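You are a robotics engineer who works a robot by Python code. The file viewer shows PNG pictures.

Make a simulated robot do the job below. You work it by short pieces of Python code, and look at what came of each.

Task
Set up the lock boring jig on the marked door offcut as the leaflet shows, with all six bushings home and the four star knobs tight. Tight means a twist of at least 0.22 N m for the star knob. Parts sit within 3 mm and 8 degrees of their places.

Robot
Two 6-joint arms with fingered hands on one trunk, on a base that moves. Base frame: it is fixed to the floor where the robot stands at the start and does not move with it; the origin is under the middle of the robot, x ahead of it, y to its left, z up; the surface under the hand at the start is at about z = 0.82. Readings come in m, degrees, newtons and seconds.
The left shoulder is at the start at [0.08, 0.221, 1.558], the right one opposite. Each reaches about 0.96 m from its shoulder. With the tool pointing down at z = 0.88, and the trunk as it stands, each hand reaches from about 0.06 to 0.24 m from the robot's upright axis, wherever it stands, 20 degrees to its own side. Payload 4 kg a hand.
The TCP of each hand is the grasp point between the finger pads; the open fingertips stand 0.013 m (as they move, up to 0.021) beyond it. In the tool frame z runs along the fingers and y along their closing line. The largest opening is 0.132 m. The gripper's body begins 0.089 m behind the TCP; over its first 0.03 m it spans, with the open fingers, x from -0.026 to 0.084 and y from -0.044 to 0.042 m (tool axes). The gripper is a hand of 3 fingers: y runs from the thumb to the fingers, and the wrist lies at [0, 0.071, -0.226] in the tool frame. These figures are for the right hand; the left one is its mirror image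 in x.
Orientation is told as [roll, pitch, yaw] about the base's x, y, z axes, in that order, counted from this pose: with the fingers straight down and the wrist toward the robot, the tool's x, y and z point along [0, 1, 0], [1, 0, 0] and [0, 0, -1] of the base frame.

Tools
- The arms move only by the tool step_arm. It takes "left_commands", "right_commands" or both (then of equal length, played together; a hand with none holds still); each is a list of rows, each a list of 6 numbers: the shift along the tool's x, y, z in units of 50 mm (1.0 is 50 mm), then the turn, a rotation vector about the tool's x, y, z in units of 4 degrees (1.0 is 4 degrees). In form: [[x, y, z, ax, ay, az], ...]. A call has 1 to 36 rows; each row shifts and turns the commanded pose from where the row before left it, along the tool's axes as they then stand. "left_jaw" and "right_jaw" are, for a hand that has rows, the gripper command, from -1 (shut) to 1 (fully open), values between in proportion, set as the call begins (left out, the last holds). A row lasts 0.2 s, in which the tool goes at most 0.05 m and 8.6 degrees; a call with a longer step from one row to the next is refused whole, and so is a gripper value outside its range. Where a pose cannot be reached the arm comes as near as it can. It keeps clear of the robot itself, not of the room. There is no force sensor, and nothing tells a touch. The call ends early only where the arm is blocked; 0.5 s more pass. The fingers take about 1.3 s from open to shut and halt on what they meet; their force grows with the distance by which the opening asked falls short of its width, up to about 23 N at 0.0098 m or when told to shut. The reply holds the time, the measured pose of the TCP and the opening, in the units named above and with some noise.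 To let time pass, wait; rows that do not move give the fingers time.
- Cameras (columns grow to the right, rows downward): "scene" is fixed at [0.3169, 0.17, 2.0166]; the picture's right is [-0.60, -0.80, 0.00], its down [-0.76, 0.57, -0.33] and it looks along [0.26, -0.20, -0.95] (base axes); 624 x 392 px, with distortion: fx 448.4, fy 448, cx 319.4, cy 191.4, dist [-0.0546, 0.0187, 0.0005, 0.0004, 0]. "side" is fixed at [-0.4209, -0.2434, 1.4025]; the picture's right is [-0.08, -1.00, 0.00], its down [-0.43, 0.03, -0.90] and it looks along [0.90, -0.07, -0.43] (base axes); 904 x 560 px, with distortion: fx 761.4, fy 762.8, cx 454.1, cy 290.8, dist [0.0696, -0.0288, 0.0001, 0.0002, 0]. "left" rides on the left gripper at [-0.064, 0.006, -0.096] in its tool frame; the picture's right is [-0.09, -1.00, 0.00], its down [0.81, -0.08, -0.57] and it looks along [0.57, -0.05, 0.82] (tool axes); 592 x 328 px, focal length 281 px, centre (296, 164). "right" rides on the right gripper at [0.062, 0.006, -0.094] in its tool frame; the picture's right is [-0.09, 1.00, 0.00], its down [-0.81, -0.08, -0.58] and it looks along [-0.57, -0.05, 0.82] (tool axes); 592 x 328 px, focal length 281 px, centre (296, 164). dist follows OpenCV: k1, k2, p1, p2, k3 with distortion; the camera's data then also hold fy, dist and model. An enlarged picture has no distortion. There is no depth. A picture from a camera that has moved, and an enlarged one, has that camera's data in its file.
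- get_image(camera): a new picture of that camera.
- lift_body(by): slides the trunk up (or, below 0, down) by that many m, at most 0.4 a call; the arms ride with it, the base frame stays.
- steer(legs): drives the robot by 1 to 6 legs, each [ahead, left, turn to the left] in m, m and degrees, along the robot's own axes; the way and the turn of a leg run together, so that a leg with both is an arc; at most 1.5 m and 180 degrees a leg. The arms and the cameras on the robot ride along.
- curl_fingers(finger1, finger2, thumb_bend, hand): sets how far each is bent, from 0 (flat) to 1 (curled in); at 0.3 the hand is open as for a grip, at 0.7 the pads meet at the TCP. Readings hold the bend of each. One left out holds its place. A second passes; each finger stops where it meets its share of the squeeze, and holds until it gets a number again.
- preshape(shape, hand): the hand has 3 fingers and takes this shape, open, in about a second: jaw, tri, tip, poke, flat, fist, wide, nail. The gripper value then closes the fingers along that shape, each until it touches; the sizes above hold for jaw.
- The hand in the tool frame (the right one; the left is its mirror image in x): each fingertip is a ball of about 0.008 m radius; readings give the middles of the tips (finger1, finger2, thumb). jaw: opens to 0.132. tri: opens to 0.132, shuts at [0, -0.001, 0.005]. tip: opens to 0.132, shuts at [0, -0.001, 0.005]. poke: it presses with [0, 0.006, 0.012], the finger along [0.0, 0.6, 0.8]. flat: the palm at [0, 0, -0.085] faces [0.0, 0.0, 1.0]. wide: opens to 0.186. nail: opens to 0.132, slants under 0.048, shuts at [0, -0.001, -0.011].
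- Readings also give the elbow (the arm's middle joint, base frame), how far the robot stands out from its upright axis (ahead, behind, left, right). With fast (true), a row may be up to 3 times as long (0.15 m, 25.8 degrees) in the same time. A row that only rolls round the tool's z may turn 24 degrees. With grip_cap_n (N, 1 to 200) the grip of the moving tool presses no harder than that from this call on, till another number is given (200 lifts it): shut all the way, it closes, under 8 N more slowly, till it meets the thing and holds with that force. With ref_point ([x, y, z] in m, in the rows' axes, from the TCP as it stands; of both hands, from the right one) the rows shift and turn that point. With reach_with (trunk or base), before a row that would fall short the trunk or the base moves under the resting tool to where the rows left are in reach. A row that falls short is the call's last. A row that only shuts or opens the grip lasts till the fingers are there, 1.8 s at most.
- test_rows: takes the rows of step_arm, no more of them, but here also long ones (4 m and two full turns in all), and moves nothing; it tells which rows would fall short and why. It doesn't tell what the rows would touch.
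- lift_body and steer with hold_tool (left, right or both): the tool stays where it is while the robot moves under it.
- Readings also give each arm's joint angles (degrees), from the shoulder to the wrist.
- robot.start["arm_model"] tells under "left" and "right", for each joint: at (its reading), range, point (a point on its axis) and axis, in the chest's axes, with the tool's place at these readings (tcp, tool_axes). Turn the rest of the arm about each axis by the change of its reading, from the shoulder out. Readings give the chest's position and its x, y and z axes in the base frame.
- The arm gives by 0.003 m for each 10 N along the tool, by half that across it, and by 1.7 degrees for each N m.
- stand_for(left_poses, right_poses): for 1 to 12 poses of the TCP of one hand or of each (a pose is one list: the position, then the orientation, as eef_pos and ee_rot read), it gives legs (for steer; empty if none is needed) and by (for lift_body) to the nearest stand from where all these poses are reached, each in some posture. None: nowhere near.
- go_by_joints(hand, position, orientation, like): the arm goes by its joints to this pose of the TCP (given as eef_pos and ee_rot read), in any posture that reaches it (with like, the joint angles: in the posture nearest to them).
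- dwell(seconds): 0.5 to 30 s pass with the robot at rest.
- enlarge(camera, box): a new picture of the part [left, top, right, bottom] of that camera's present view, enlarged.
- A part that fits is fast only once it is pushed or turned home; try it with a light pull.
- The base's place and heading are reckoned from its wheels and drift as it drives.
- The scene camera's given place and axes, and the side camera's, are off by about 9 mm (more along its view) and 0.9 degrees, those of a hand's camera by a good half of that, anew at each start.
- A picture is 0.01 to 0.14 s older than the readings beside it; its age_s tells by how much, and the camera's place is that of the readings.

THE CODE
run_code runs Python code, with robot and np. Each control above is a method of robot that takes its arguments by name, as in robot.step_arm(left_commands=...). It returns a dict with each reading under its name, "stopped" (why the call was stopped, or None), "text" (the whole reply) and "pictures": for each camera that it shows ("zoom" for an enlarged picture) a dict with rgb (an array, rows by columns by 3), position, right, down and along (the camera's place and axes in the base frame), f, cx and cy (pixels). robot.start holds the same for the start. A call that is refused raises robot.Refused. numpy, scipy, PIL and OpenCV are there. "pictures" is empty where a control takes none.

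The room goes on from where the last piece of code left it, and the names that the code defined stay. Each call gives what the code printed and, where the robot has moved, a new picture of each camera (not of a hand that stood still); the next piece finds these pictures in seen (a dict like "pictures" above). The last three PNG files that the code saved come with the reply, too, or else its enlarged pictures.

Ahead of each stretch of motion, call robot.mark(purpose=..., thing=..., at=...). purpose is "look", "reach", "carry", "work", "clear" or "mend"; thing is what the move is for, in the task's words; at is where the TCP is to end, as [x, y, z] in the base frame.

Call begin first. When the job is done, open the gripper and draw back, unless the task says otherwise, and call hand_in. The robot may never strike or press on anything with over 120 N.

Request:
begin()

```text
The code runs in /workdir/runs/start0.
time: 0.0
left_eef_pos: [0.5631, -0.0731, 0.9869]
left_ee_rot: [0.1, 0.0, 0.0]
left_width: 0.1318
left_shape: jaw
left_bend: [0.3, 0.3, 0.3]
left_fingertips: [[-0.0119, 0.0747, 0.0049], [0.0123, 0.074, 0.0053], [0.0005, -0.0751, 0.0042]]
left_joint angles: [-27.9, 46.7, 0.0, 30.1, 18.9, -112.1, 29.4]
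left_elbow: [0.3439, 0.0811, 1.3291]
right_eef_pos: [0.2142, -0.6248, 0.9397]
right_ee_rot: [0.1, 0.1, 0.0]
right_width: 0.1321
right_shape: jaw
right_bend: [0.3, 0.3, 0.3]
right_fingertips: [[0.012, 0.0738, 0.0047], [-0.0116, 0.0741, 0.0053], [0.0001, -0.0755, 0.0035]]
right_joint angles: [63.2, 10.8, 0.0, 80.8, -37.1, -108.1, -69.8]
right_elbow: [0.1269, -0.3166, 1.1955]
trunk travel left (down, up): [-0.811, 0.029]
robot x, y, heading: [0.0063, -0.0015, 0.1]
stands out: [0.699, 0.29, 0.315, 0.675]
chest position: [0.0035, -0.0026, 1.5574]
chest axes: [[1.0, 0.0, -0.0023], [0.0, 1.0, 0.0018], [0.0023, -0.0018, 1.0]]
at 0 s; pictures: scene, right, left, side
```

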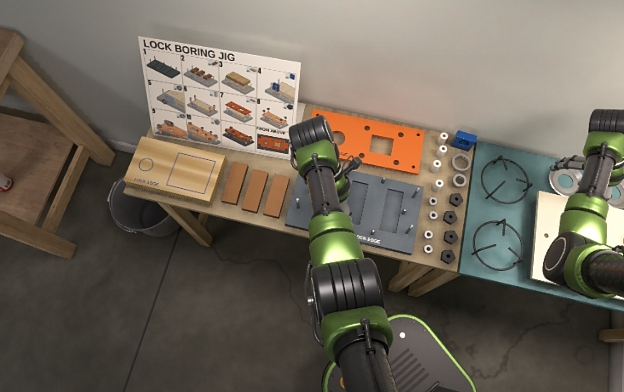

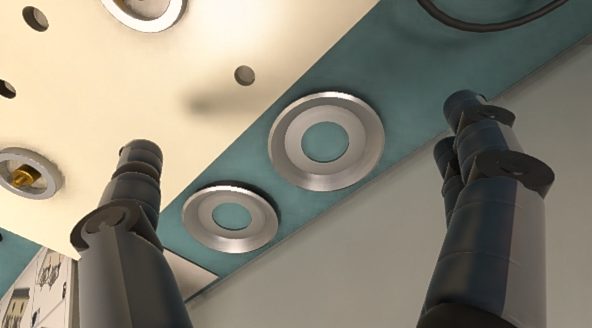

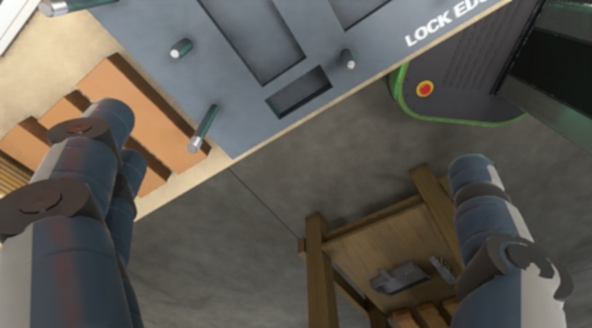

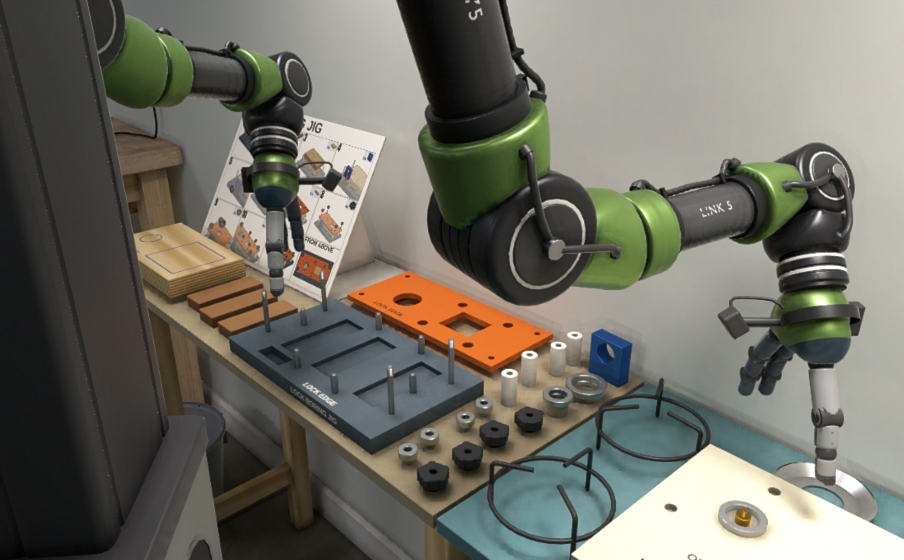

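```python
from PIL import Image
import cv2
print(robot.start.keys())
print(robot.start['arm_model'])
def zoom(cam, box, name):
    r = robot.enlarge(camera=cam, box=box)
    p = r['pictures']['zoom']
    Image.fromarray(p['rgb']).save(name)
    print(name, p['rgb'].shape, {k:v for k,v in p.items() if k!='rgb'})
    return p
z1=zoom('scene',[130,30,310,165],'z1.png')
z2=zoom('scene',[135,40,225,105],'z2.png')
z3=zoom('scene',[215,50,305,115],'z3.png')
```

```text
dict_keys(['stopped', 'text', 'time', 'left_eef_pos', 'left_ee_rot', 'left_width', 'left_shape', 'left_bend', 'left_fingertips', 'left_joint angles', 'left_elbow', 'right_eef_pos', 'right_ee_rot', 'right_width', 'right_shape', 'right_bend', 'right_fingertips', 'right_joint angles', 'right_elbow', 'trunk travel left (down, up)', 'robot x, y, heading', 'stands out', 'chest position', 'chest axes', 'pictures', 'arm_model'])
{'left': {'at': [-27.87, 46.69, 0.0, 30.08, 18.91, -112.12, 29.39], 'range': [[-107.0, 107.0], [-66.0, 124.0], [0.0, 0.0], [2.0, 147.0], [-164.0, 164.0], [-115.0, 115.0], [-172.0, 172.0]], 'point': [[0.0761, 0.2237, 0.1035], [0.0763, 0.2236, -0.0001], [0.1489, 0.1852, -0.077], [0.3411, 0.0835, -0.2288], [0.4277, 0.0376, -0.2905], [0.628, -0.0683, -0.3431], [0.5832, -0.0684, -0.3969]], 'axis': [[-0.0023, 0.0018, 1.0], [-0.4674, -0.884, 0.0005], [0.0, 0.0, 0.0], [-0.4674, -0.884, 0.0005], [-0.8611, 0.4554, 0.2261], [-0.3774, -0.8705, 0.3161], [0.64, 0.0016, 0.7684]], 'slides': [False, False, False, False, False, False, False], 'tcp': [0.5581, -0.0688, -0.569], 'tool_axes': [[0.0003, 1.0, -0.0023], [1.0, -0.0003, 0.0037], [0.0037, -0.0023, -1.0]]}, 'right': {'at': [63.2, 10.76, 0.0, 80.85, -37.07, -108.08, -69.81], 'range': [[-107.0, 107.0], [-66.0, 124.0], [0.0, 0.0], [2.0, 147.0], [-164.0, 164.0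], [-115.0, 115.0], [-172.0, 172.0]], 'point': [[0.0761, -0.2179, 0.1043], [0.0763, -0.2181, 0.0007], [0.0861, -0.237, -0.1098], [0.1256, -0.3145, -0.3603], [0.1755, -0.4132, -0.3949], [0.2803, -0.6207, -0.3878], [0.2355, -0.6208, -0.4415]], 'axis': [[0.0023, -0.0018, -1.0], [-0.8926, -0.4509, -0.0013], [0.0, 0.0, 0.0], [-0.8926, -0.4509, -0.0013], [0.4506, -0.8922, 0.0307], [-0.7212, -0.3436, 0.6015], [-0.6399, -0.0019, -0.7684]], 'slides': [False, False, False, False, False, False, False], 'tcp': [0.2104, -0.6212, -0.6136], 'tool_axes': [[0.0001, 1.0, -0.0025], [1.0, -0.0001, 0.0037], [0.0037, -0.0025, -1.0]]}}
z1.png (388, 624, 3) {'position': array([0.3169, 0.17  , 2.0166]), 'right': array([-0.6014, -0.799 ,  0.    ]), 'down': array([-0.7551,  0.5684, -0.3267]), 'along': array([ 0.2611, -0.1965, -0.9451]), 'f': 1263.5, 'cx': 596.4, 'cy': 462.7, 'age_s': 0.04}
z2.png (388, 624, 3) {'position': array([0.3169, 0.17  , 2.0166]), 'right': array([-0.6014, -0.799 ,  0.    ]), 'down': array([-0.7551,  0.5684, -0.3267]), 'along': array([ 0.2611, -0.1965, -0.9451]), 'f': 2599.6, 'cx': 1129.6, 'cy': 892.1, 'age_s': 0.04}
z3.png (388, 624, 3) {'position': array([0.3169, 0.17  , 2.0166]), 'right': array([-0.6014, -0.799 ,  0.    ]), 'down': array([-0.7551,  0.5684, -0.3267]), 'along': array([ 0.2611, -0.1965, -0.9451]), 'f': 2633.2, 'cx': 663.7, 'cy': 838.5, 'age_s': 0.04}
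at 0 s; pictures: z1.png, z2.png, z3.png
```

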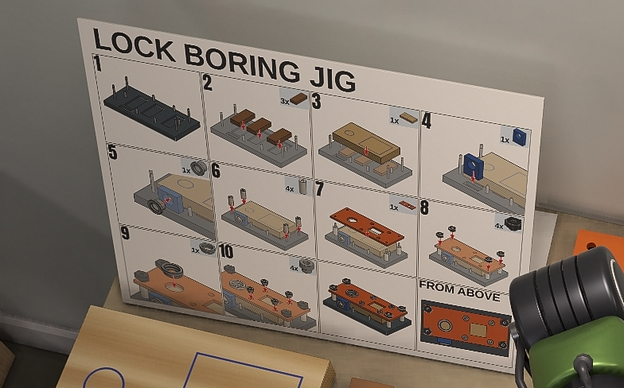

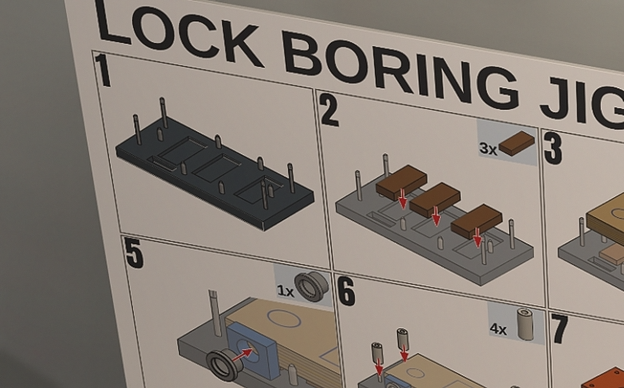

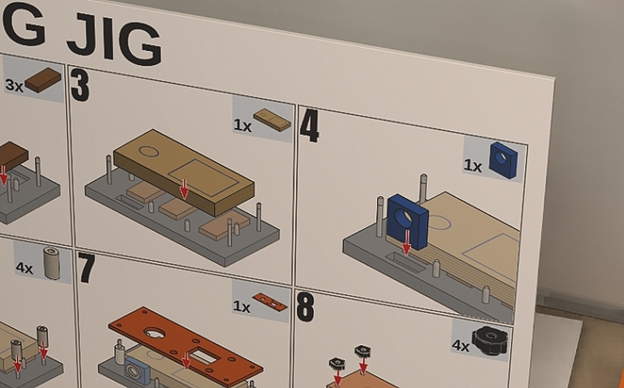

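```python
z1=zoom('scene',[143,70,223,120],'z1.png')
z2=zoom('scene',[150,100,230,150],'z2.png')
z3=zoom('scene',[215,110,295,160],'z3.png')
```

```text
z1.png (388, 624, 3) {'position': array([0.3169, 0.17  , 2.0166]), 'right': array([-0.6014, -0.799 ,  0.    ]), 'down': array([-0.7551,  0.5684, -0.3267]), 'along': array([ 0.2611, -0.1965, -0.9451]), 'f': 3396.8, 'cx': 1355.1, 'cy': 932.1, 'age_s': 0.04}
z2.png (388, 624, 3) {'position': array([0.3169, 0.17  , 2.0166]), 'right': array([-0.6014, -0.799 ,  0.    ]), 'down': array([-0.7551,  0.5684, -0.3267]), 'along': array([ 0.2611, -0.1965, -0.9451]), 'f': 3419.7, 'cx': 1306.4, 'cy': 705.0, 'age_s': 0.04}
z3.png (388, 624, 3) {'position': array([0.3169, 0.17  , 2.0166]), 'right': array([-0.6014, -0.799 ,  0.    ]), 'down': array([-0.7551,  0.5684, -0.3267]), 'along': array([ 0.2611, -0.1965, -0.9451]), 'f': 3454.4, 'cx': 810.2, 'cy': 630.6, 'age_s': 0.04}
at 0 s; pictures: z1.png, z2.png, z3.png
```

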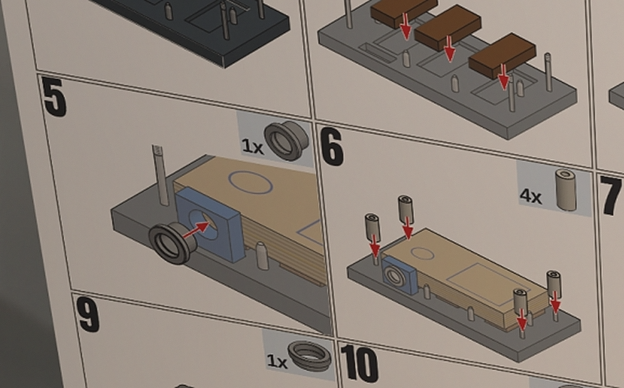

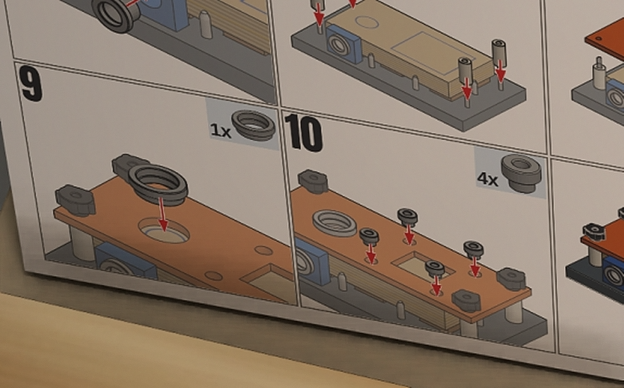

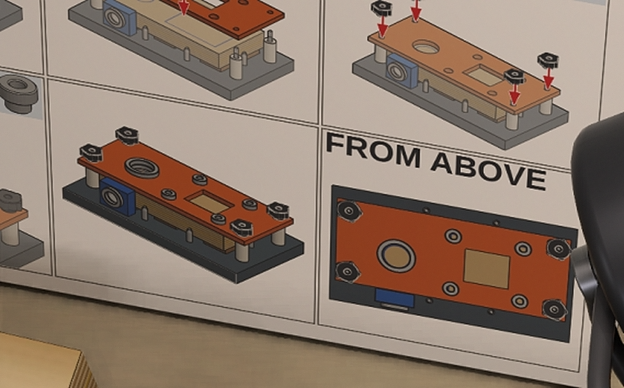

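```python
z1=zoom('scene',[215,80,295,130],'z1.png')
z2=zoom('scene',[275,100,485,275],'z2.png')
z3=zoom('scene',[115,120,305,230],'z3.png')
```

```text
z1.png (388, 624, 3) {'position': array([0.3169, 0.17  , 2.0166]), 'right': array([-0.6014, -0.799 ,  0.    ]), 'down': array([-0.7551,  0.5684, -0.3267]), 'along': array([ 0.2611, -0.1965, -0.9451]), 'f': 3431.1, 'cx': 807.5, 'cy': 859.1, 'age_s': 0.04}
z2.png (388, 624, 3) {'position': array([0.3169, 0.17  , 2.0166]), 'right': array([-0.6014, -0.799 ,  0.    ]), 'down': array([-0.7551,  0.5684, -0.3267]), 'along': array([ 0.2611, -0.1965, -0.9451]), 'f': 985.6, 'cx': 177.2, 'cy': 202.9, 'age_s': 0.04}
z3.png (388, 624, 3) {'position': array([0.3169, 0.17  , 2.0166]), 'right': array([-0.6014, -0.799 ,  0.    ]), 'down': array([-0.7551,  0.5684, -0.3267]), 'along': array([ 0.2611, -0.1965, -0.9451]), 'f': 1452.7, 'cx': 670.7, 'cy': 248.1, 'age_s': 0.04}
at 0 s; pictures: z1.png, z2.png, z3.png
```

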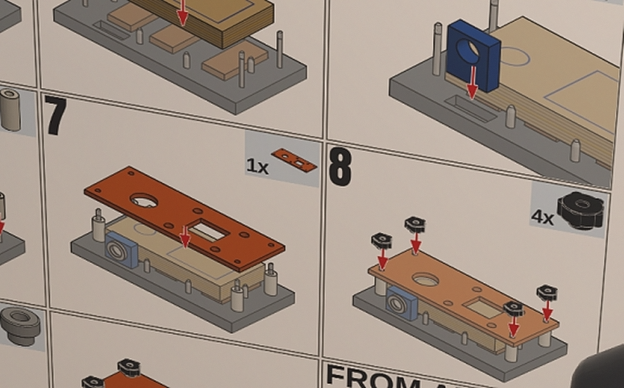

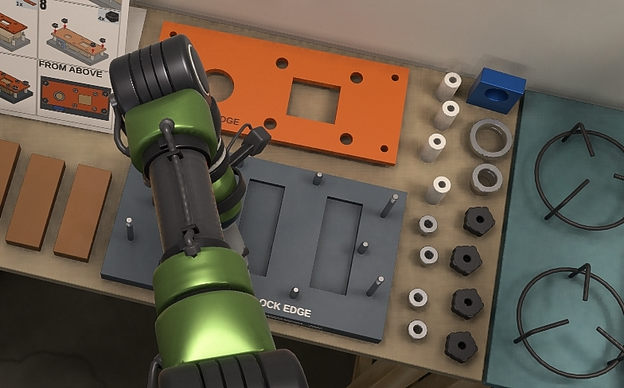

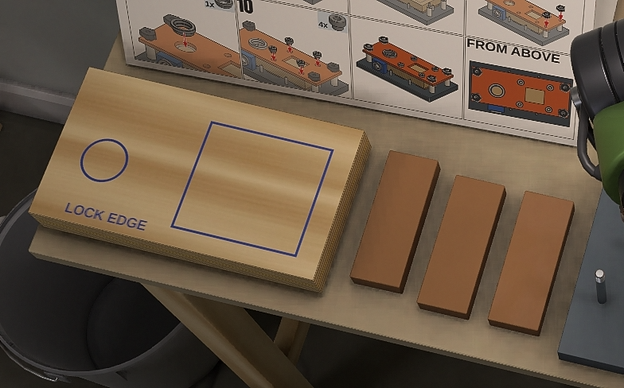

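```python
z1=zoom('side',[210,255,510,465],'z1.png')
z2=zoom('side',[380,315,650,505],'z2.png')
z3=zoom('side',[125,200,325,350],'z3.png')
```

```text
z1.png (564, 904, 3) {'position': array([-0.4209, -0.2434,  1.4025]), 'right': array([-0.078, -0.997,  0.   ]), 'down': array([-0.4269,  0.0334, -0.9037]), 'along': array([ 0.9009, -0.0704, -0.4282]), 'f': 2056.7, 'cx': 703.9, 'cy': 96.3, 'age_s': 0.034}
z2.png (564, 904, 3) {'position': array([-0.4209, -0.2434,  1.4025]), 'right': array([-0.078, -0.997,  0.   ]), 'down': array([-0.4269,  0.0334, -0.9037]), 'along': array([ 0.9009, -0.0704, -0.4282]), 'f': 2279.2, 'cx': 270.9, 'cy': -72.1, 'age_s': 0.034}
z3.png (564, 904, 3) {'position': array([-0.4209, -0.2434,  1.4025]), 'right': array([-0.078, -0.997,  0.   ]), 'down': array([-0.4269,  0.0334, -0.9037]), 'along': array([ 0.9009, -0.0704, -0.4282]), 'f': 2876.4, 'cx': 1309.7, 'cy': 341.4, 'age_s': 0.034}
at 0 s; pictures: z1.png, z2.png, z3.png
```

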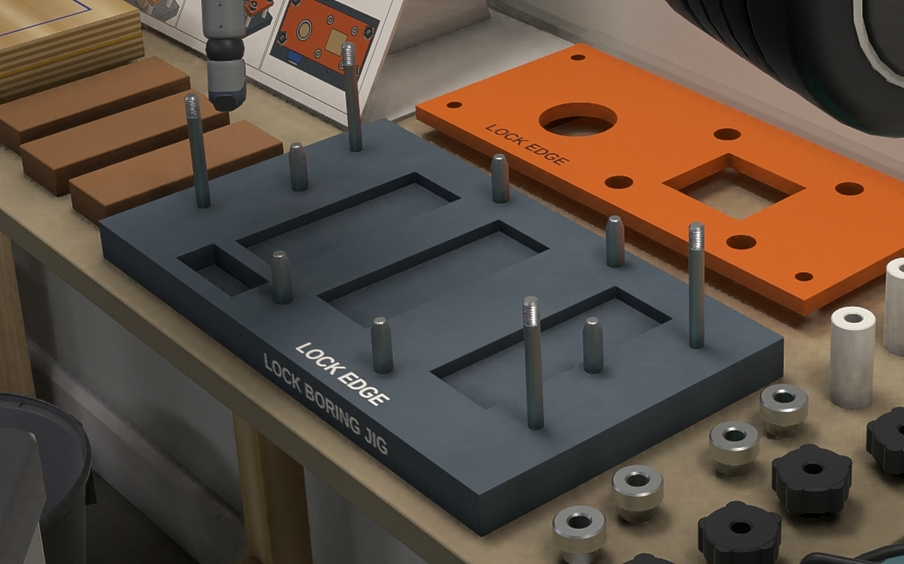

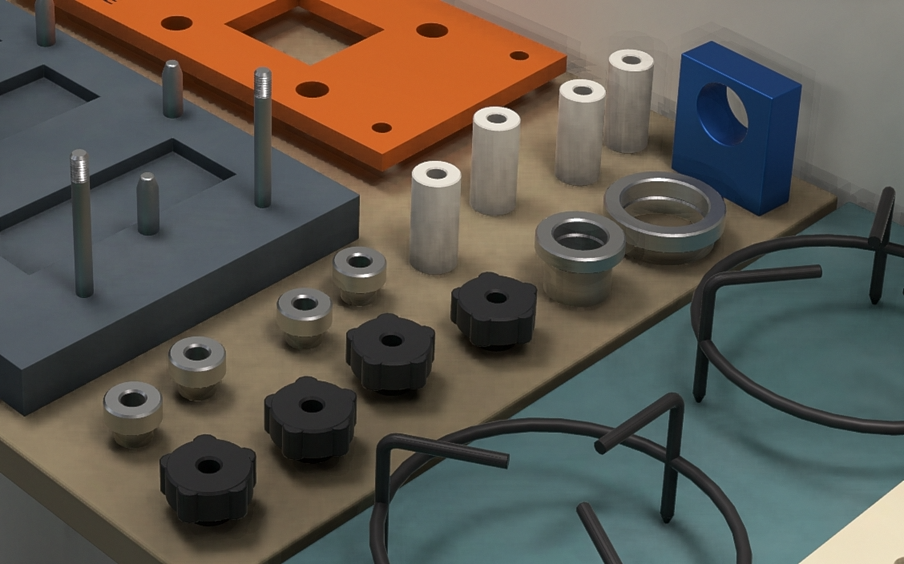

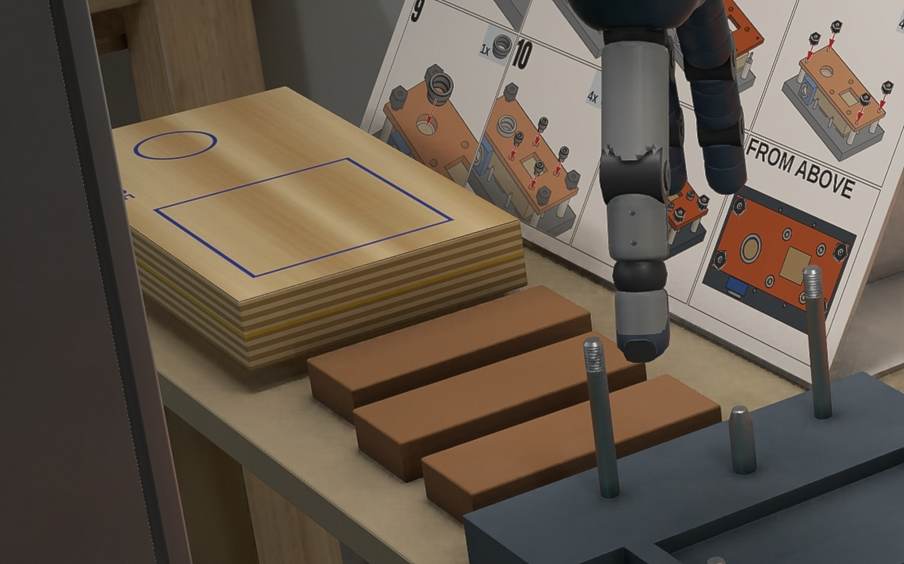

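```python
import pickle, json
from scipy.spatial.transform import Rotation as Rot
from scipy.optimize import least_squares
np.set_printoptions(precision=4, suppress=True, linewidth=160)
for k,p in robot.start['pictures'].items():
    print(k,{a:b for a,b in p.items() if a!='rgb'}, p['rgb'].shape)
    Image.fromarray(p['rgb']).save(f's0_{k}.png')
P={}
def Z(cam, box, name, save=True):
    r = robot.enlarge(camera=cam, box=box)
    p = r['pictures']['zoom']; p['cam']=cam
    P[name]=p
    if save: Image.fromarray(p['rgb']).save(name+'.png')
    return p
a=Z('left',[0,0,296,164],'L0a'); b=Z('left',[200,0,496,164],'L0b'); c=Z('left',[0,80,296,244],'L0c')
print({k:v for k,v in a.items() if k!='rgb'})
print(robot.start['text'])
```

```text
scene {'position': array([0.3169, 0.17  , 2.0166]), 'right': array([-0.6014, -0.799 ,  0.    ]), 'down': array([-0.7551,  0.5684, -0.3267]), 'along': array([ 0.2611, -0.1965, -0.9451]), 'f': 448.4, 'cx': 319.4, 'cy': 191.4, 'fy': 448.0, 'dist': array([-0.0546,  0.0187,  0.0005,  0.0004,  0.    ]), 'model': 'radial', 'age_s': 0.04} (392, 624, 3)
right {'position': array([ 0.2206, -0.5638,  1.0344]), 'right': array([ 0.9956, -0.0936, -0.0002]), 'down': array([-0.0765, -0.8146,  0.5749]), 'along': array([-0.054 , -0.5724, -0.8182]), 'f': 280.8, 'cx': 296.0, 'cy': 164.0, 'age_s': 0.042} (328, 592, 3)
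left {'position': array([ 0.5699, -0.1347,  1.082 ]), 'right': array([-0.9957, -0.0928,  0.0009]), 'down': array([-0.0753,  0.814 ,  0.576 ]), 'along': array([-0.0542,  0.5733, -0.8175]), 'f': 280.8, 'cx': 296.0, 'cy': 164.0, 'age_s': 0.047} (328, 592, 3)
side {'position': array([-0.4209, -0.2434,  1.4025]), 'right': array([-0.078, -0.997,  0.   ]), 'down': array([-0.4269,  0.0334, -0.9037]), 'along': array([ 0.9009, -0.0704, -0.4282]), 'f': 761.4, 'cx': 454.1, 'cy': 290.8, 'fy': 762.8, 'dist': array([ 0.0696, -0.0288,  0.0001,  0.0002,  0.    ]), 'model': 'radial', 'age_s': 0.034} (560, 904, 3)
{'position': array([ 0.5699, -0.1347,  1.082 ]), 'right': array([-0.9957, -0.0928,  0.0009]), 'down': array([-0.0753,  0.814 ,  0.576 ]), 'along': array([-0.0542,  0.5733, -0.8175]), 'f': 561.6, 'cx': 592.0, 'cy': 328.0, 'age_s': 0.047, 'cam': 'left'}
time: 0.0
left_eef_pos: [0.5631, -0.0731, 0.9869]
left_ee_rot: [0.1, 0.0, 0.0]
left_width: 0.1318
left_shape: jaw
left_bend: [0.3, 0.3, 0.3]
left_fingertips: [[-0.0119, 0.0747, 0.0049], [0.0123, 0.074, 0.0053], [0.0005, -0.0751, 0.0042]]
left_joint angles: [-27.9, 46.7, 0.0, 30.1, 18.9, -112.1, 29.4]
left_elbow: [0.3439, 0.0811, 1.3291]
right_eef_pos: [0.2142, -0.6248, 0.9397]
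right_ee_rot: [0.1, 0.1, 0.0]
right_width: 0.1321
right_shape: jaw
right_bend: [0.3, 0.3, 0.3]
right_fingertips: [[0.012, 0.0738, 0.0047], [-0.0116, 0.0741, 0.0053], [0.0001, -0.0755, 0.0035]]
right_joint angles: [63.2, 10.8, 0.0, 80.8, -37.1, -108.1, -69.8]
right_elbow: [0.1269, -0.3166, 1.1955]
trunk travel left (down, up): [-0.811, 0.029]
robot x, y, heading: [0.0063, -0.0015, 0.1]
stands out: [0.699, 0.29, 0.315, 0.675]
chest position: [0.0035, -0.0026, 1.5574]
chest axes: [[1.0, 0.0, -0.0023], [0.0, 1.0, 0.0018], [0.0023, -0.0018, 1.0]]
at 0 s; pictures: L0a.png, L0b.png, L0c.png
```

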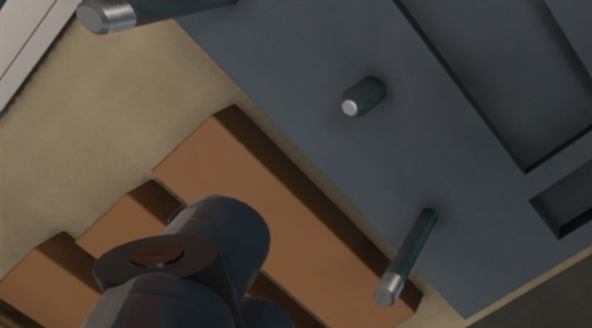

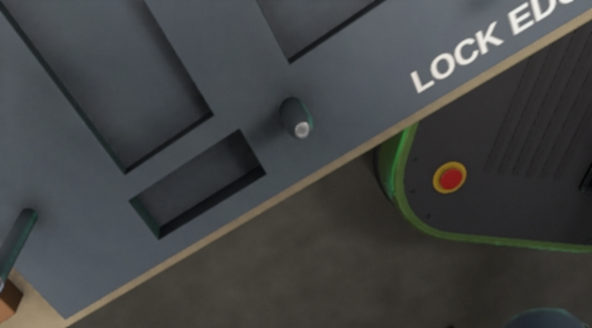

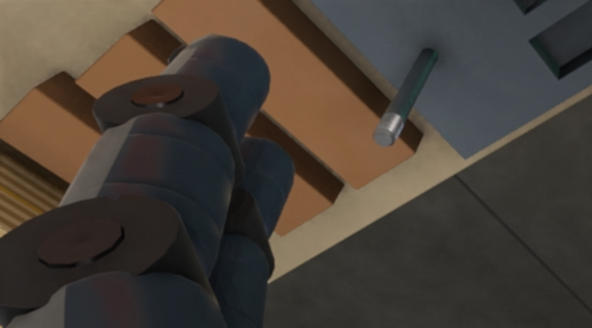

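```python
def ray(p,uv):
    uv=np.asarray(uv,float)
    x=(uv[...,0]-p['cx'])/p['f']; y=(uv[...,1]-p['cy'])/p.get('fy',p['f'])
    d=x[...,None]*p['right']+y[...,None]*p['down']+p['along']
    return d/np.linalg.norm(d,axis=-1,keepdims=True)
def proj(p,X):
    d=np.asarray(X,float)-p['position']
    z=d@p['along']
    x=(d@p['right'])/z; y=(d@p['down'])/z
    if 'dist' in p:
        k1,k2,p1,p2,k3=p['dist']; r2=x*x+y*y; s=1+k1*r2+k2*r2*r2+k3*r2**3
        x,y=x*s+2*p1*x*y+p2*(r2+2*x*x), y*s+p1*(r2+2*y*y)+2*p2*x*y
    return np.stack([x*p['f']+p['cx'], y*p.get('fy',p['f'])+p['cy']],-1)
def onz(p,uv,z):
    d=ray(p,uv); t=(z-p['position'][2])/d[...,2]
    return p['position']+t[...,None]*d
def tri(obs):
    A=np.zeros((3,3)); b=np.zeros(3)
    for p,uv in obs:
        d=ray(p,uv); M=np.eye(3)-np.outer(d,d); A+=M; b+=M@p['position']
    X=np.linalg.solve(A,b)
    return X,[float(np.linalg.norm(np.cross(X-p['position'],ray(p,uv)))) for p,uv in obs]
def mosaic(cam,box,scale=6):
    base=robot.start['pictures'][cam]; H,W=base['rgb'].shape[:2]
    tw,th=W/scale,H/scale
    nx=int(np.ceil((box[2]-box[0])/(tw*0.9))); ny=int(np.ceil((box[3]-box[1])/(th*0.9)))
    tiles=[]
    for x0 in np.linspace(box[0],max(box[0],box[2]-tw),nx):
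        for y0 in np.linspace(box[1],max(box[1],box[3]-th),ny):
            tiles.append(robot.enlarge(camera=cam,box=[int(x0),int(y0),min(W,int(x0+tw)+1),min(H,int(y0+th)+1)])['pictures']['zoom'])
    f=base['f']*scale
    lo=np.min([[-t['cx']/t['f'],-t['cy']/t['f']] for t in tiles],0); hi=np.max([[(t['rgb'].shape[1]-t['cx'])/t['f'],(t['rgb'].shape[0]-t['cy'])/t['f']] for t in tiles],0)
    w,h=((hi-lo)*f).astype(int); cx,cy=-lo*f
    acc=np.zeros((h,w,3),np.float32); wt=np.zeros((h,w),np.float32)
    for t in tiles:
        s=f/t['f']
        M=np.array([[s,0,cx-s*t['cx']+0.5*s-0.5],[0,s,cy-s*t['cy']+0.5*s-0.5]])
        hh,ww=t['rgb'].shape[:2]
        m=np.minimum.outer(np.minimum(np.arange(hh),np.arange(hh)[::-1]),np.minimum(np.arange(ww),np.arange(ww)[::-1])).astype(np.float32)
        m=np.clip(m-1,0,40)**2
        im=cv2.warpAffine(t['rgb'].astype(np.float32),M,(w,h),flags=cv2.INTER_CUBIC); mm=cv2.warpAffine(m,M,(w,h))
        acc+=im*mm[...,None]; wt+=mm
    out={k:tiles[0][k] for k in ['position','right','down','along']}
    out.update(f=f,cx=cx,cy=cy,rgb=np.clip(acc/np.maximum(wt,1e-6)[...,None],0,255).astype(np.uint8),cam=cam)
    return out
import time; t0=time.time()
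SC0=mosaic('scene',[110,95,495,285]); SD0=mosaic('side',[120,195,660,520])
print(time.time()-t0, SC0['rgb'].shape, SD0['rgb'].shape)
Image.fromarray(SC0['rgb']).save('SC0.png'); Image.fromarray(SD0['rgb']).save('SD0.png')
```

```text
50.76001834869385 (1162, 2357, 3) (1948, 3222, 3)
at 0 s; pictures: none, as the robot has not moved
```

View /workdir/runs/start0/SC0.png

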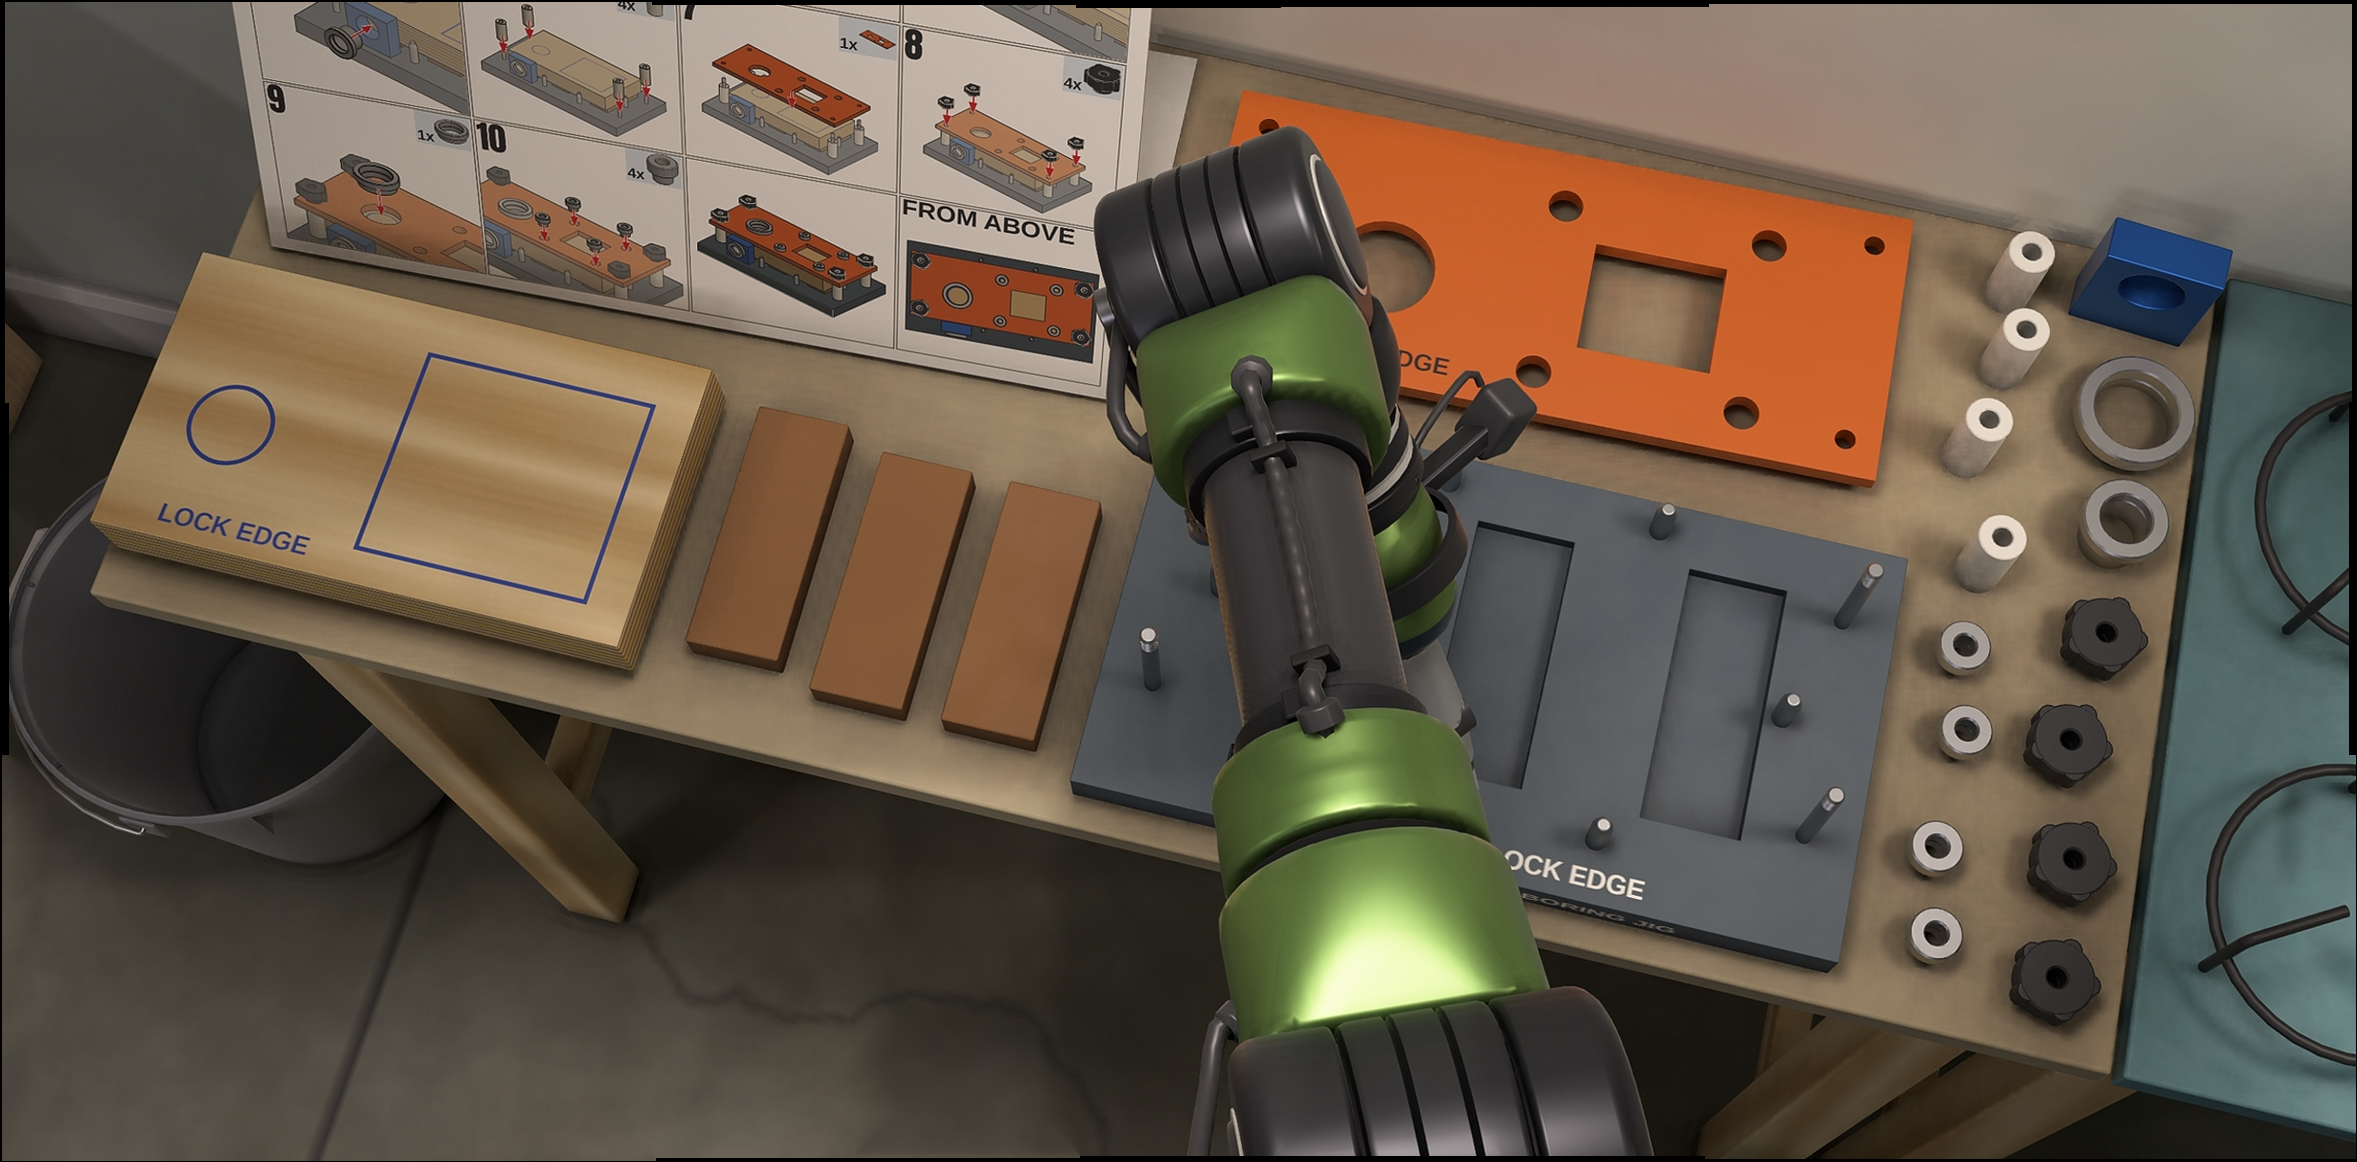

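View /workdir/runs/start0/SD0.png

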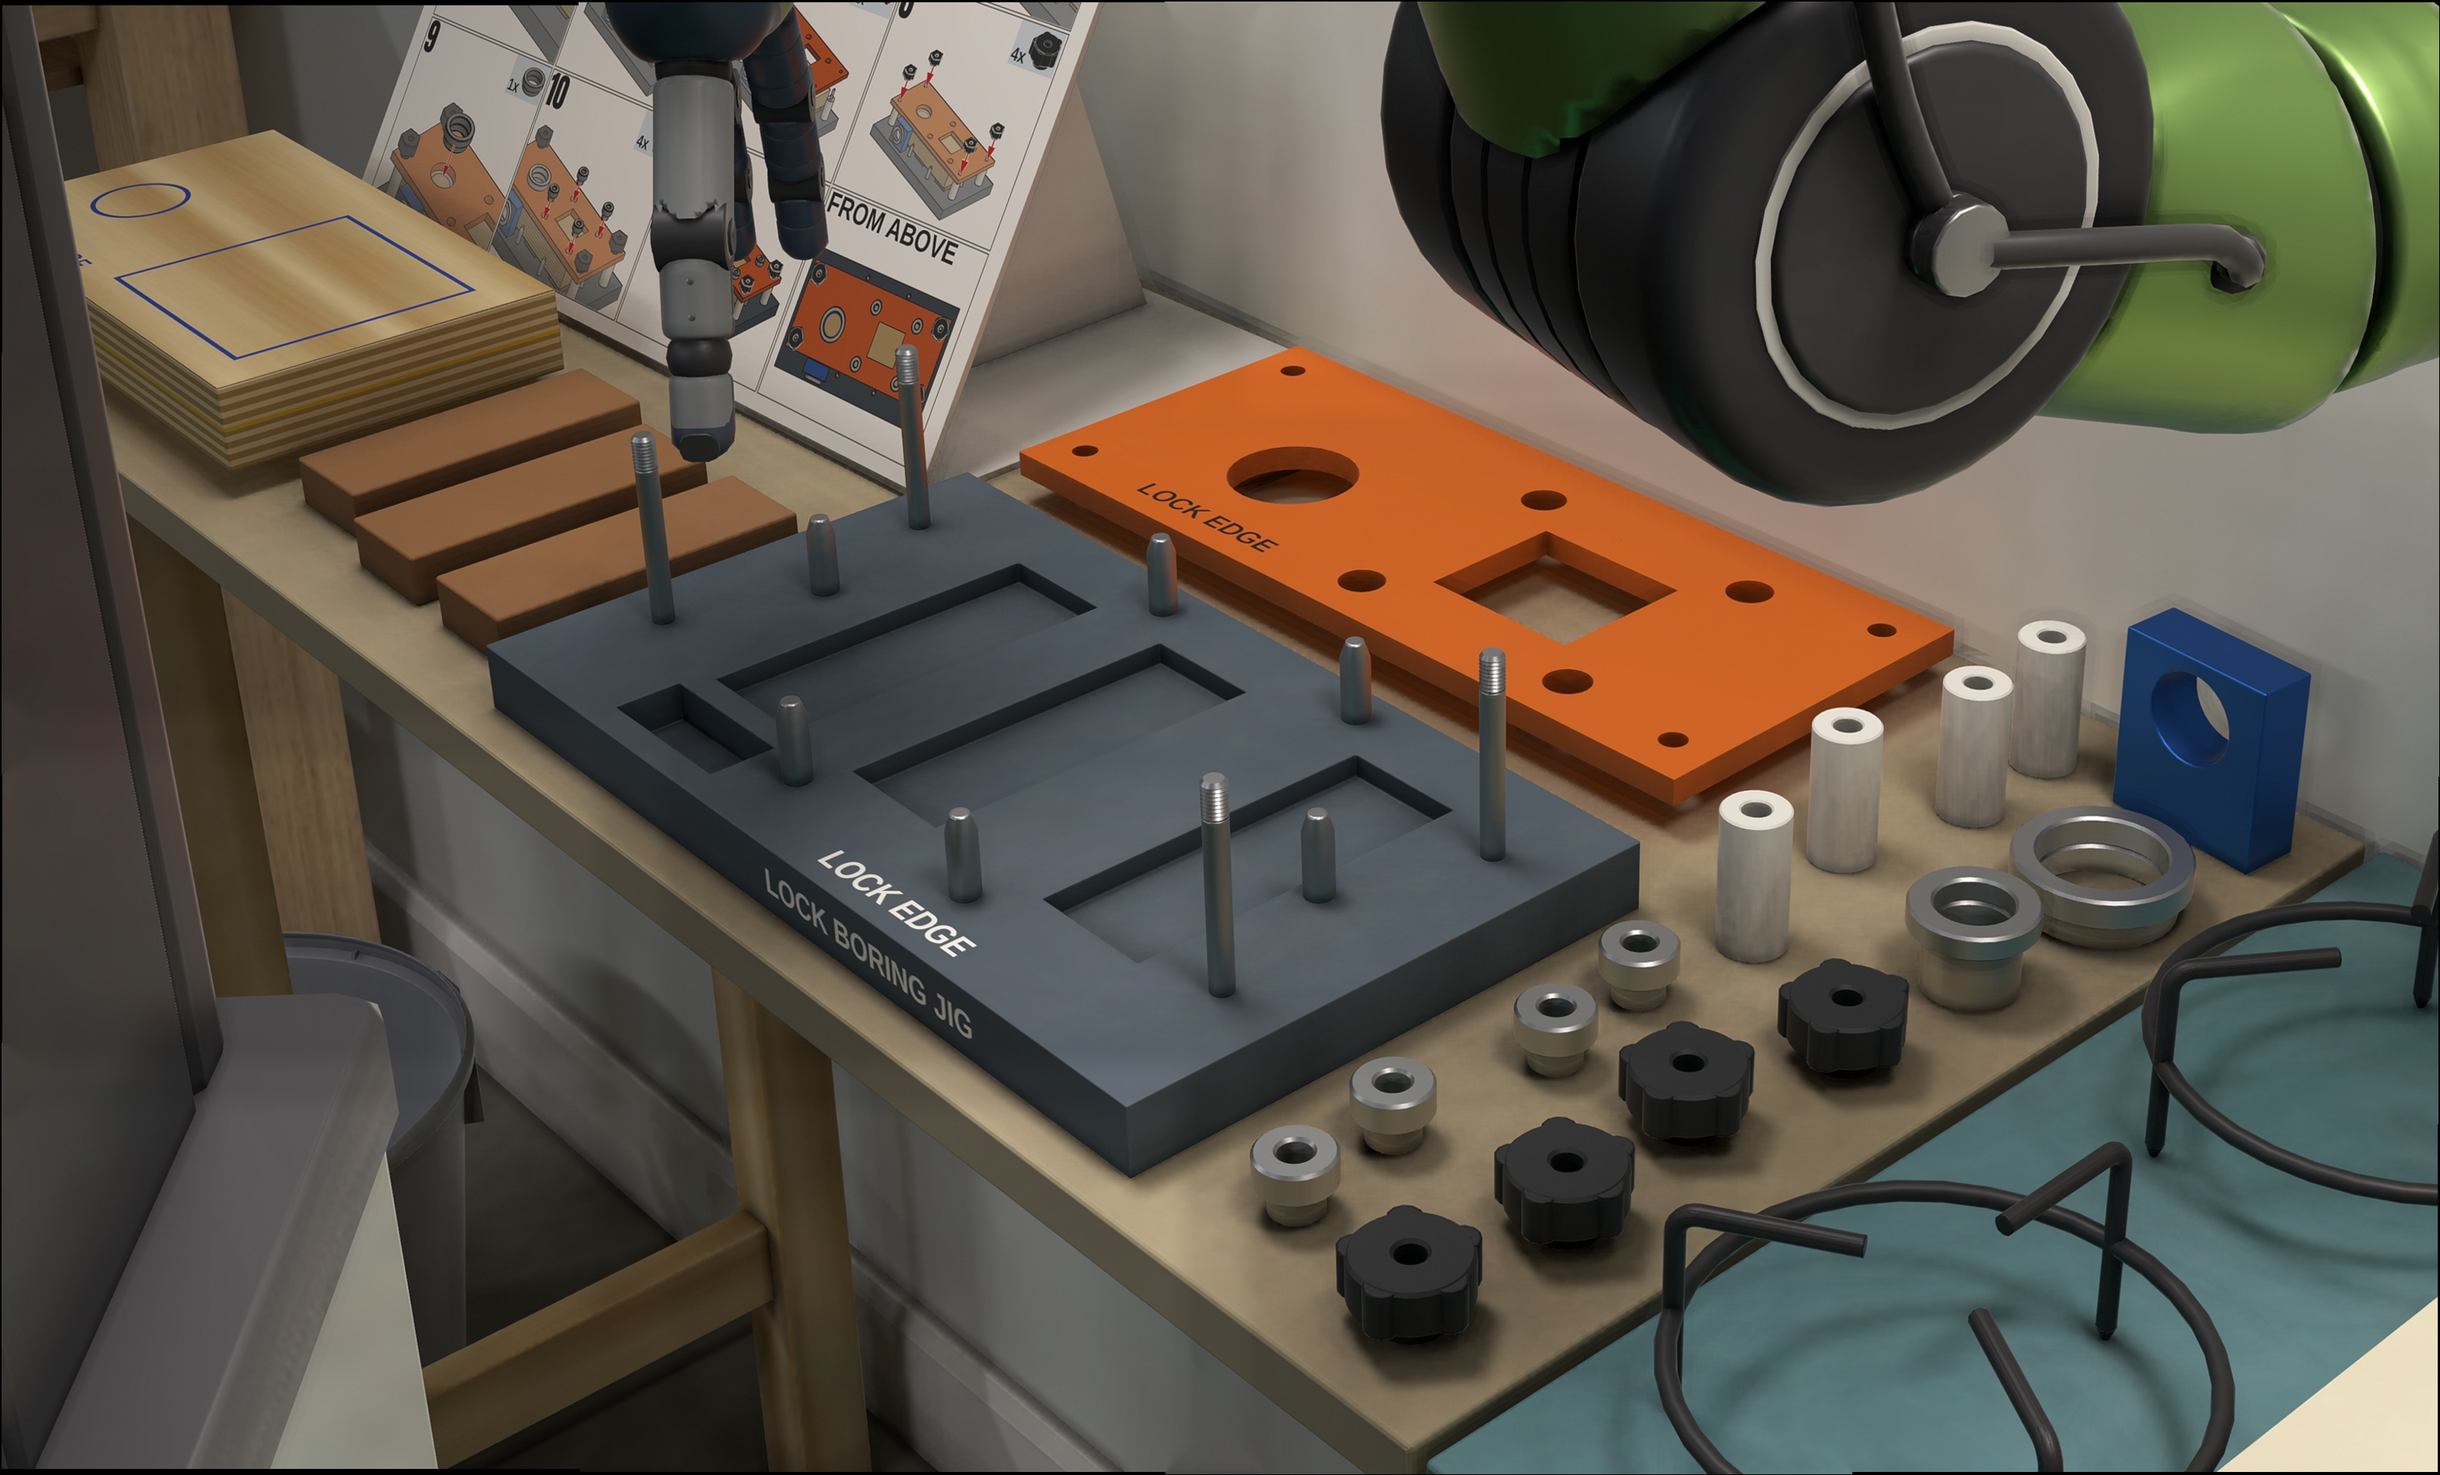

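```python
ks=3222/2464
pts={
'bFR':((1837,962),(1141,1119)),'bBR':((1907,560),(1655,851)),'bFL':((1071,779),(492,653)),
'stFR':((1835,795),(1226,786)),'stBR':((1874,570),(1507,659)),'stFL':((1148,635),(648,439)),
'pinR':((1793,700),(1329,821)),'pinF2':((1604,825),(968,821)),'pinB2':((1668,510),(1367,648)),
'p3BL':((1689,569),(1369,763)),'p3BR':((1787,590),(1467,818)),'p3FL':((1640,817),(1054,908)),'p3FR':((1741,840),(1150,973)),
'p2BL':((1478,521),(1171,650)),'p2BR':((1575,542),(1258,699)),
'oBR':((1913,219),(1973,636)),'oFR':((1875,481),(1691,787)),'oBL':((1243,91),(1311,349)),
'ohBR':((1874,245),(1900,636)),'ohFR':((1845,439),(1689,747)),'ohBL':((1269,128),(1305,374)),
'osBL':((1565,206),(1558,505)),'osBR':((1769,246),(1766,597)),'osFR':((1741,413),(1582,688)),'osFL':((1533,372),(1375,586)),
'S4':((2032,252),(2074,643)),'S3':((2026,330),(1997,690)),'S2':((1989,419),(1865,733)),'S1':((2002,537),(1773,818)),
'b4':((1965,645),(1655,952)),'b3':((1967,730),(1571,1017)),'b2':((1937,846),(1406,1093)),'b1':((1936,933),(1307,1162)),
'k4':((2106,632),(1865,1008)),'k3':((2071,739),(1705,1073)),'k2':((2073,858),(1582,1173)),'k1':((2056,976),(1424,1266)),
'wBL':((203,253),(276,131)),'wBR':((711,370),(561,294)),'wFR':((617,647),(219,392)),
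'wsBL':((430,354),(352,219)),'wsBR':((654,406),(478,292)),'wsFR':((586,602),(238,362)),'wsFL':((356,547),(117,282)),
'mb':((2124,520),(1993,911)),'lb':((2135,410),(2123,858)),
'blBL':((2118,218),(2195,614)),'blBR':((2232,252),(2334,681)),'blFR':((2225,289),(2289,705)),'blFL':((2107,254),(2150,634)),
'c1BR':((853,427),(646,406)),'c1BL':((760,407),(588,373)),'c1FL':((686,641),(302,464)),'c1FR':((779,662),(355,502)),
'c2FL':((810,688),(358,524)),'c2FR':((905,710),(415,568)),
'c3FL':((941,719),(441,583)),'c3FR':((1036,740),(504,629)),'c3BL':((1010,482),(740,481)),'c3BR':((1102,502),(804,520)),
'tFR':((2109,1074),(1422,1466)),
}
for n,(a,b) in pts.items():
    X,e=tri([(SC0,a),(SD0,np.array(b)*ks)])
    print(n,X,round(e[0]*1000,1))
```

```text
bFR [ 0.3589 -0.1864  0.8256] 16.3
bBR [ 0.4829 -0.3401  0.8246] 17.2
bFL [0.635  0.0384 0.8283] 17.2
stFR [ 0.4115 -0.2125  0.8976] 15.9
stBR [ 0.4784 -0.295   0.8964] 16.5
stFL [ 0.6486 -0.0195  0.8994] 17.0
pinR [ 0.4598 -0.2409  0.855 ] 16.5
pinF2 [ 0.4669 -0.1351  0.8564] 16.2
pinB2 [ 0.5646 -0.2555  0.8545] 17.2
p3BL [ 0.542  -0.2547  0.8251] 17.3
p3BR [ 0.5059 -0.2842  0.8254] 16.8
p3FL [ 0.4636 -0.1583  0.8268] 16.6
p3FR [ 0.4274 -0.1879  0.8266] 16.1
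p2BL [ 0.6212 -0.1903  0.8258] 17.6
p2BR [ 0.5849 -0.2198  0.826 ] 17.1
oBR [ 0.6162 -0.4644  0.8208] 18.1
oFR [ 0.5226 -0.3558  0.8226] 17.6
oBL [ 0.8748 -0.2422  0.8223] 19.5
ohBR [ 0.617  -0.4392  0.8215] 18.1
ohFR [ 0.5476 -0.3584  0.8225] 17.4
ohBL [ 0.8499 -0.2395  0.8227] 19.1
osBL [ 0.7263 -0.3306  0.8219] 18.5
osBR [ 0.648  -0.3971  0.8221] 18.2
osFR [ 0.5882 -0.3272  0.8229] 17.6
osFL [ 0.6658 -0.2608  0.8233] 18.2
S4 [ 0.5614 -0.4854  0.8469] 18.2
S3 [ 0.5326 -0.4545  0.8473] 17.7
S2 [ 0.5091 -0.4086  0.8477] 17.2
S1 [ 0.4613 -0.373   0.848 ] 16.8
b4 [ 0.4353 -0.3352  0.8201] 16.7
b3 [ 0.4039 -0.3077  0.8205] 16.4
b2 [ 0.3713 -0.2593  0.8208] 16.0
b1 [ 0.3416 -0.2315  0.8217] 15.7
k4 [ 0.3996 -0.3917  0.8217] 16.6
k3 [ 0.3712 -0.3423  0.8226] 16.2
k2 [ 0.3294 -0.3043  0.8227] 15.8
k1 [ 0.2943 -0.2607  0.823 ] 15.3
wBL [1.0933 0.2189 0.8514] 20.6
wBR [0.8952 0.0583 0.8497] 19.4
wFR [0.8041 0.1688 0.8532] 18.4
wsBL [0.9818 0.16   0.8513] 19.8
wsBR [0.8946 0.0904 0.8523] 19.0
wsFR [0.8308 0.1684 0.8535] 18.5
wsFL [0.9179 0.2385 0.8528] 19.0
mb [ 0.4349 -0.4346  0.8288] 17.6
lb [ 0.4741 -0.4829  0.8196] 18.2
blBL [ 0.546  -0.5205  0.8644] 17.8
blBR [ 0.4998 -0.5522  0.8641] 18.0
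blFR [ 0.4878 -0.5354  0.8636] 17.2
blFL [ 0.5354 -0.5035  0.8638] 17.6
c1BR [0.8415 0.0187 0.8236] 18.5
c1BL [0.8781 0.0479 0.8222] 19.3
c1FL [0.7992 0.1416 0.8241] 18.7
c1FR [0.764  0.1133 0.8245] 17.9
c2FL [0.7449 0.1085 0.8246] 18.3
c2FR [0.7094 0.08   0.8239] 17.4
c3FL [0.6959 0.0687 0.8242] 18.0
c3FR [0.6612 0.0399 0.8234] 17.3
c3BL [ 0.7734 -0.0257  0.822 ] 18.7
c3BR [ 0.7382 -0.0541  0.8224] 17.9
tFR [ 0.2464 -0.2575  0.7999] 15.2
at 0 s; pictures: none, as the robot has not moved
```

```python
t0=time.time()
LH0=mosaic('left',[0,0,592,328],scale=3)
Image.fromarray(LH0['rgb']).save('LH0.png')
SDr=mosaic('side',[700,280,904,540],scale=4)
Image.fromarray(SDr['rgb']).save('SDr.png')
print(time.time()-t0, LH0['rgb'].shape, SDr['rgb'].shape)
import os; print(os.cpu_count()); 
```

```text
21.551087617874146 (984, 1776, 3) (1028, 898, 3)
2
at 0 s; pictures: LH0.png, SDr.png
```

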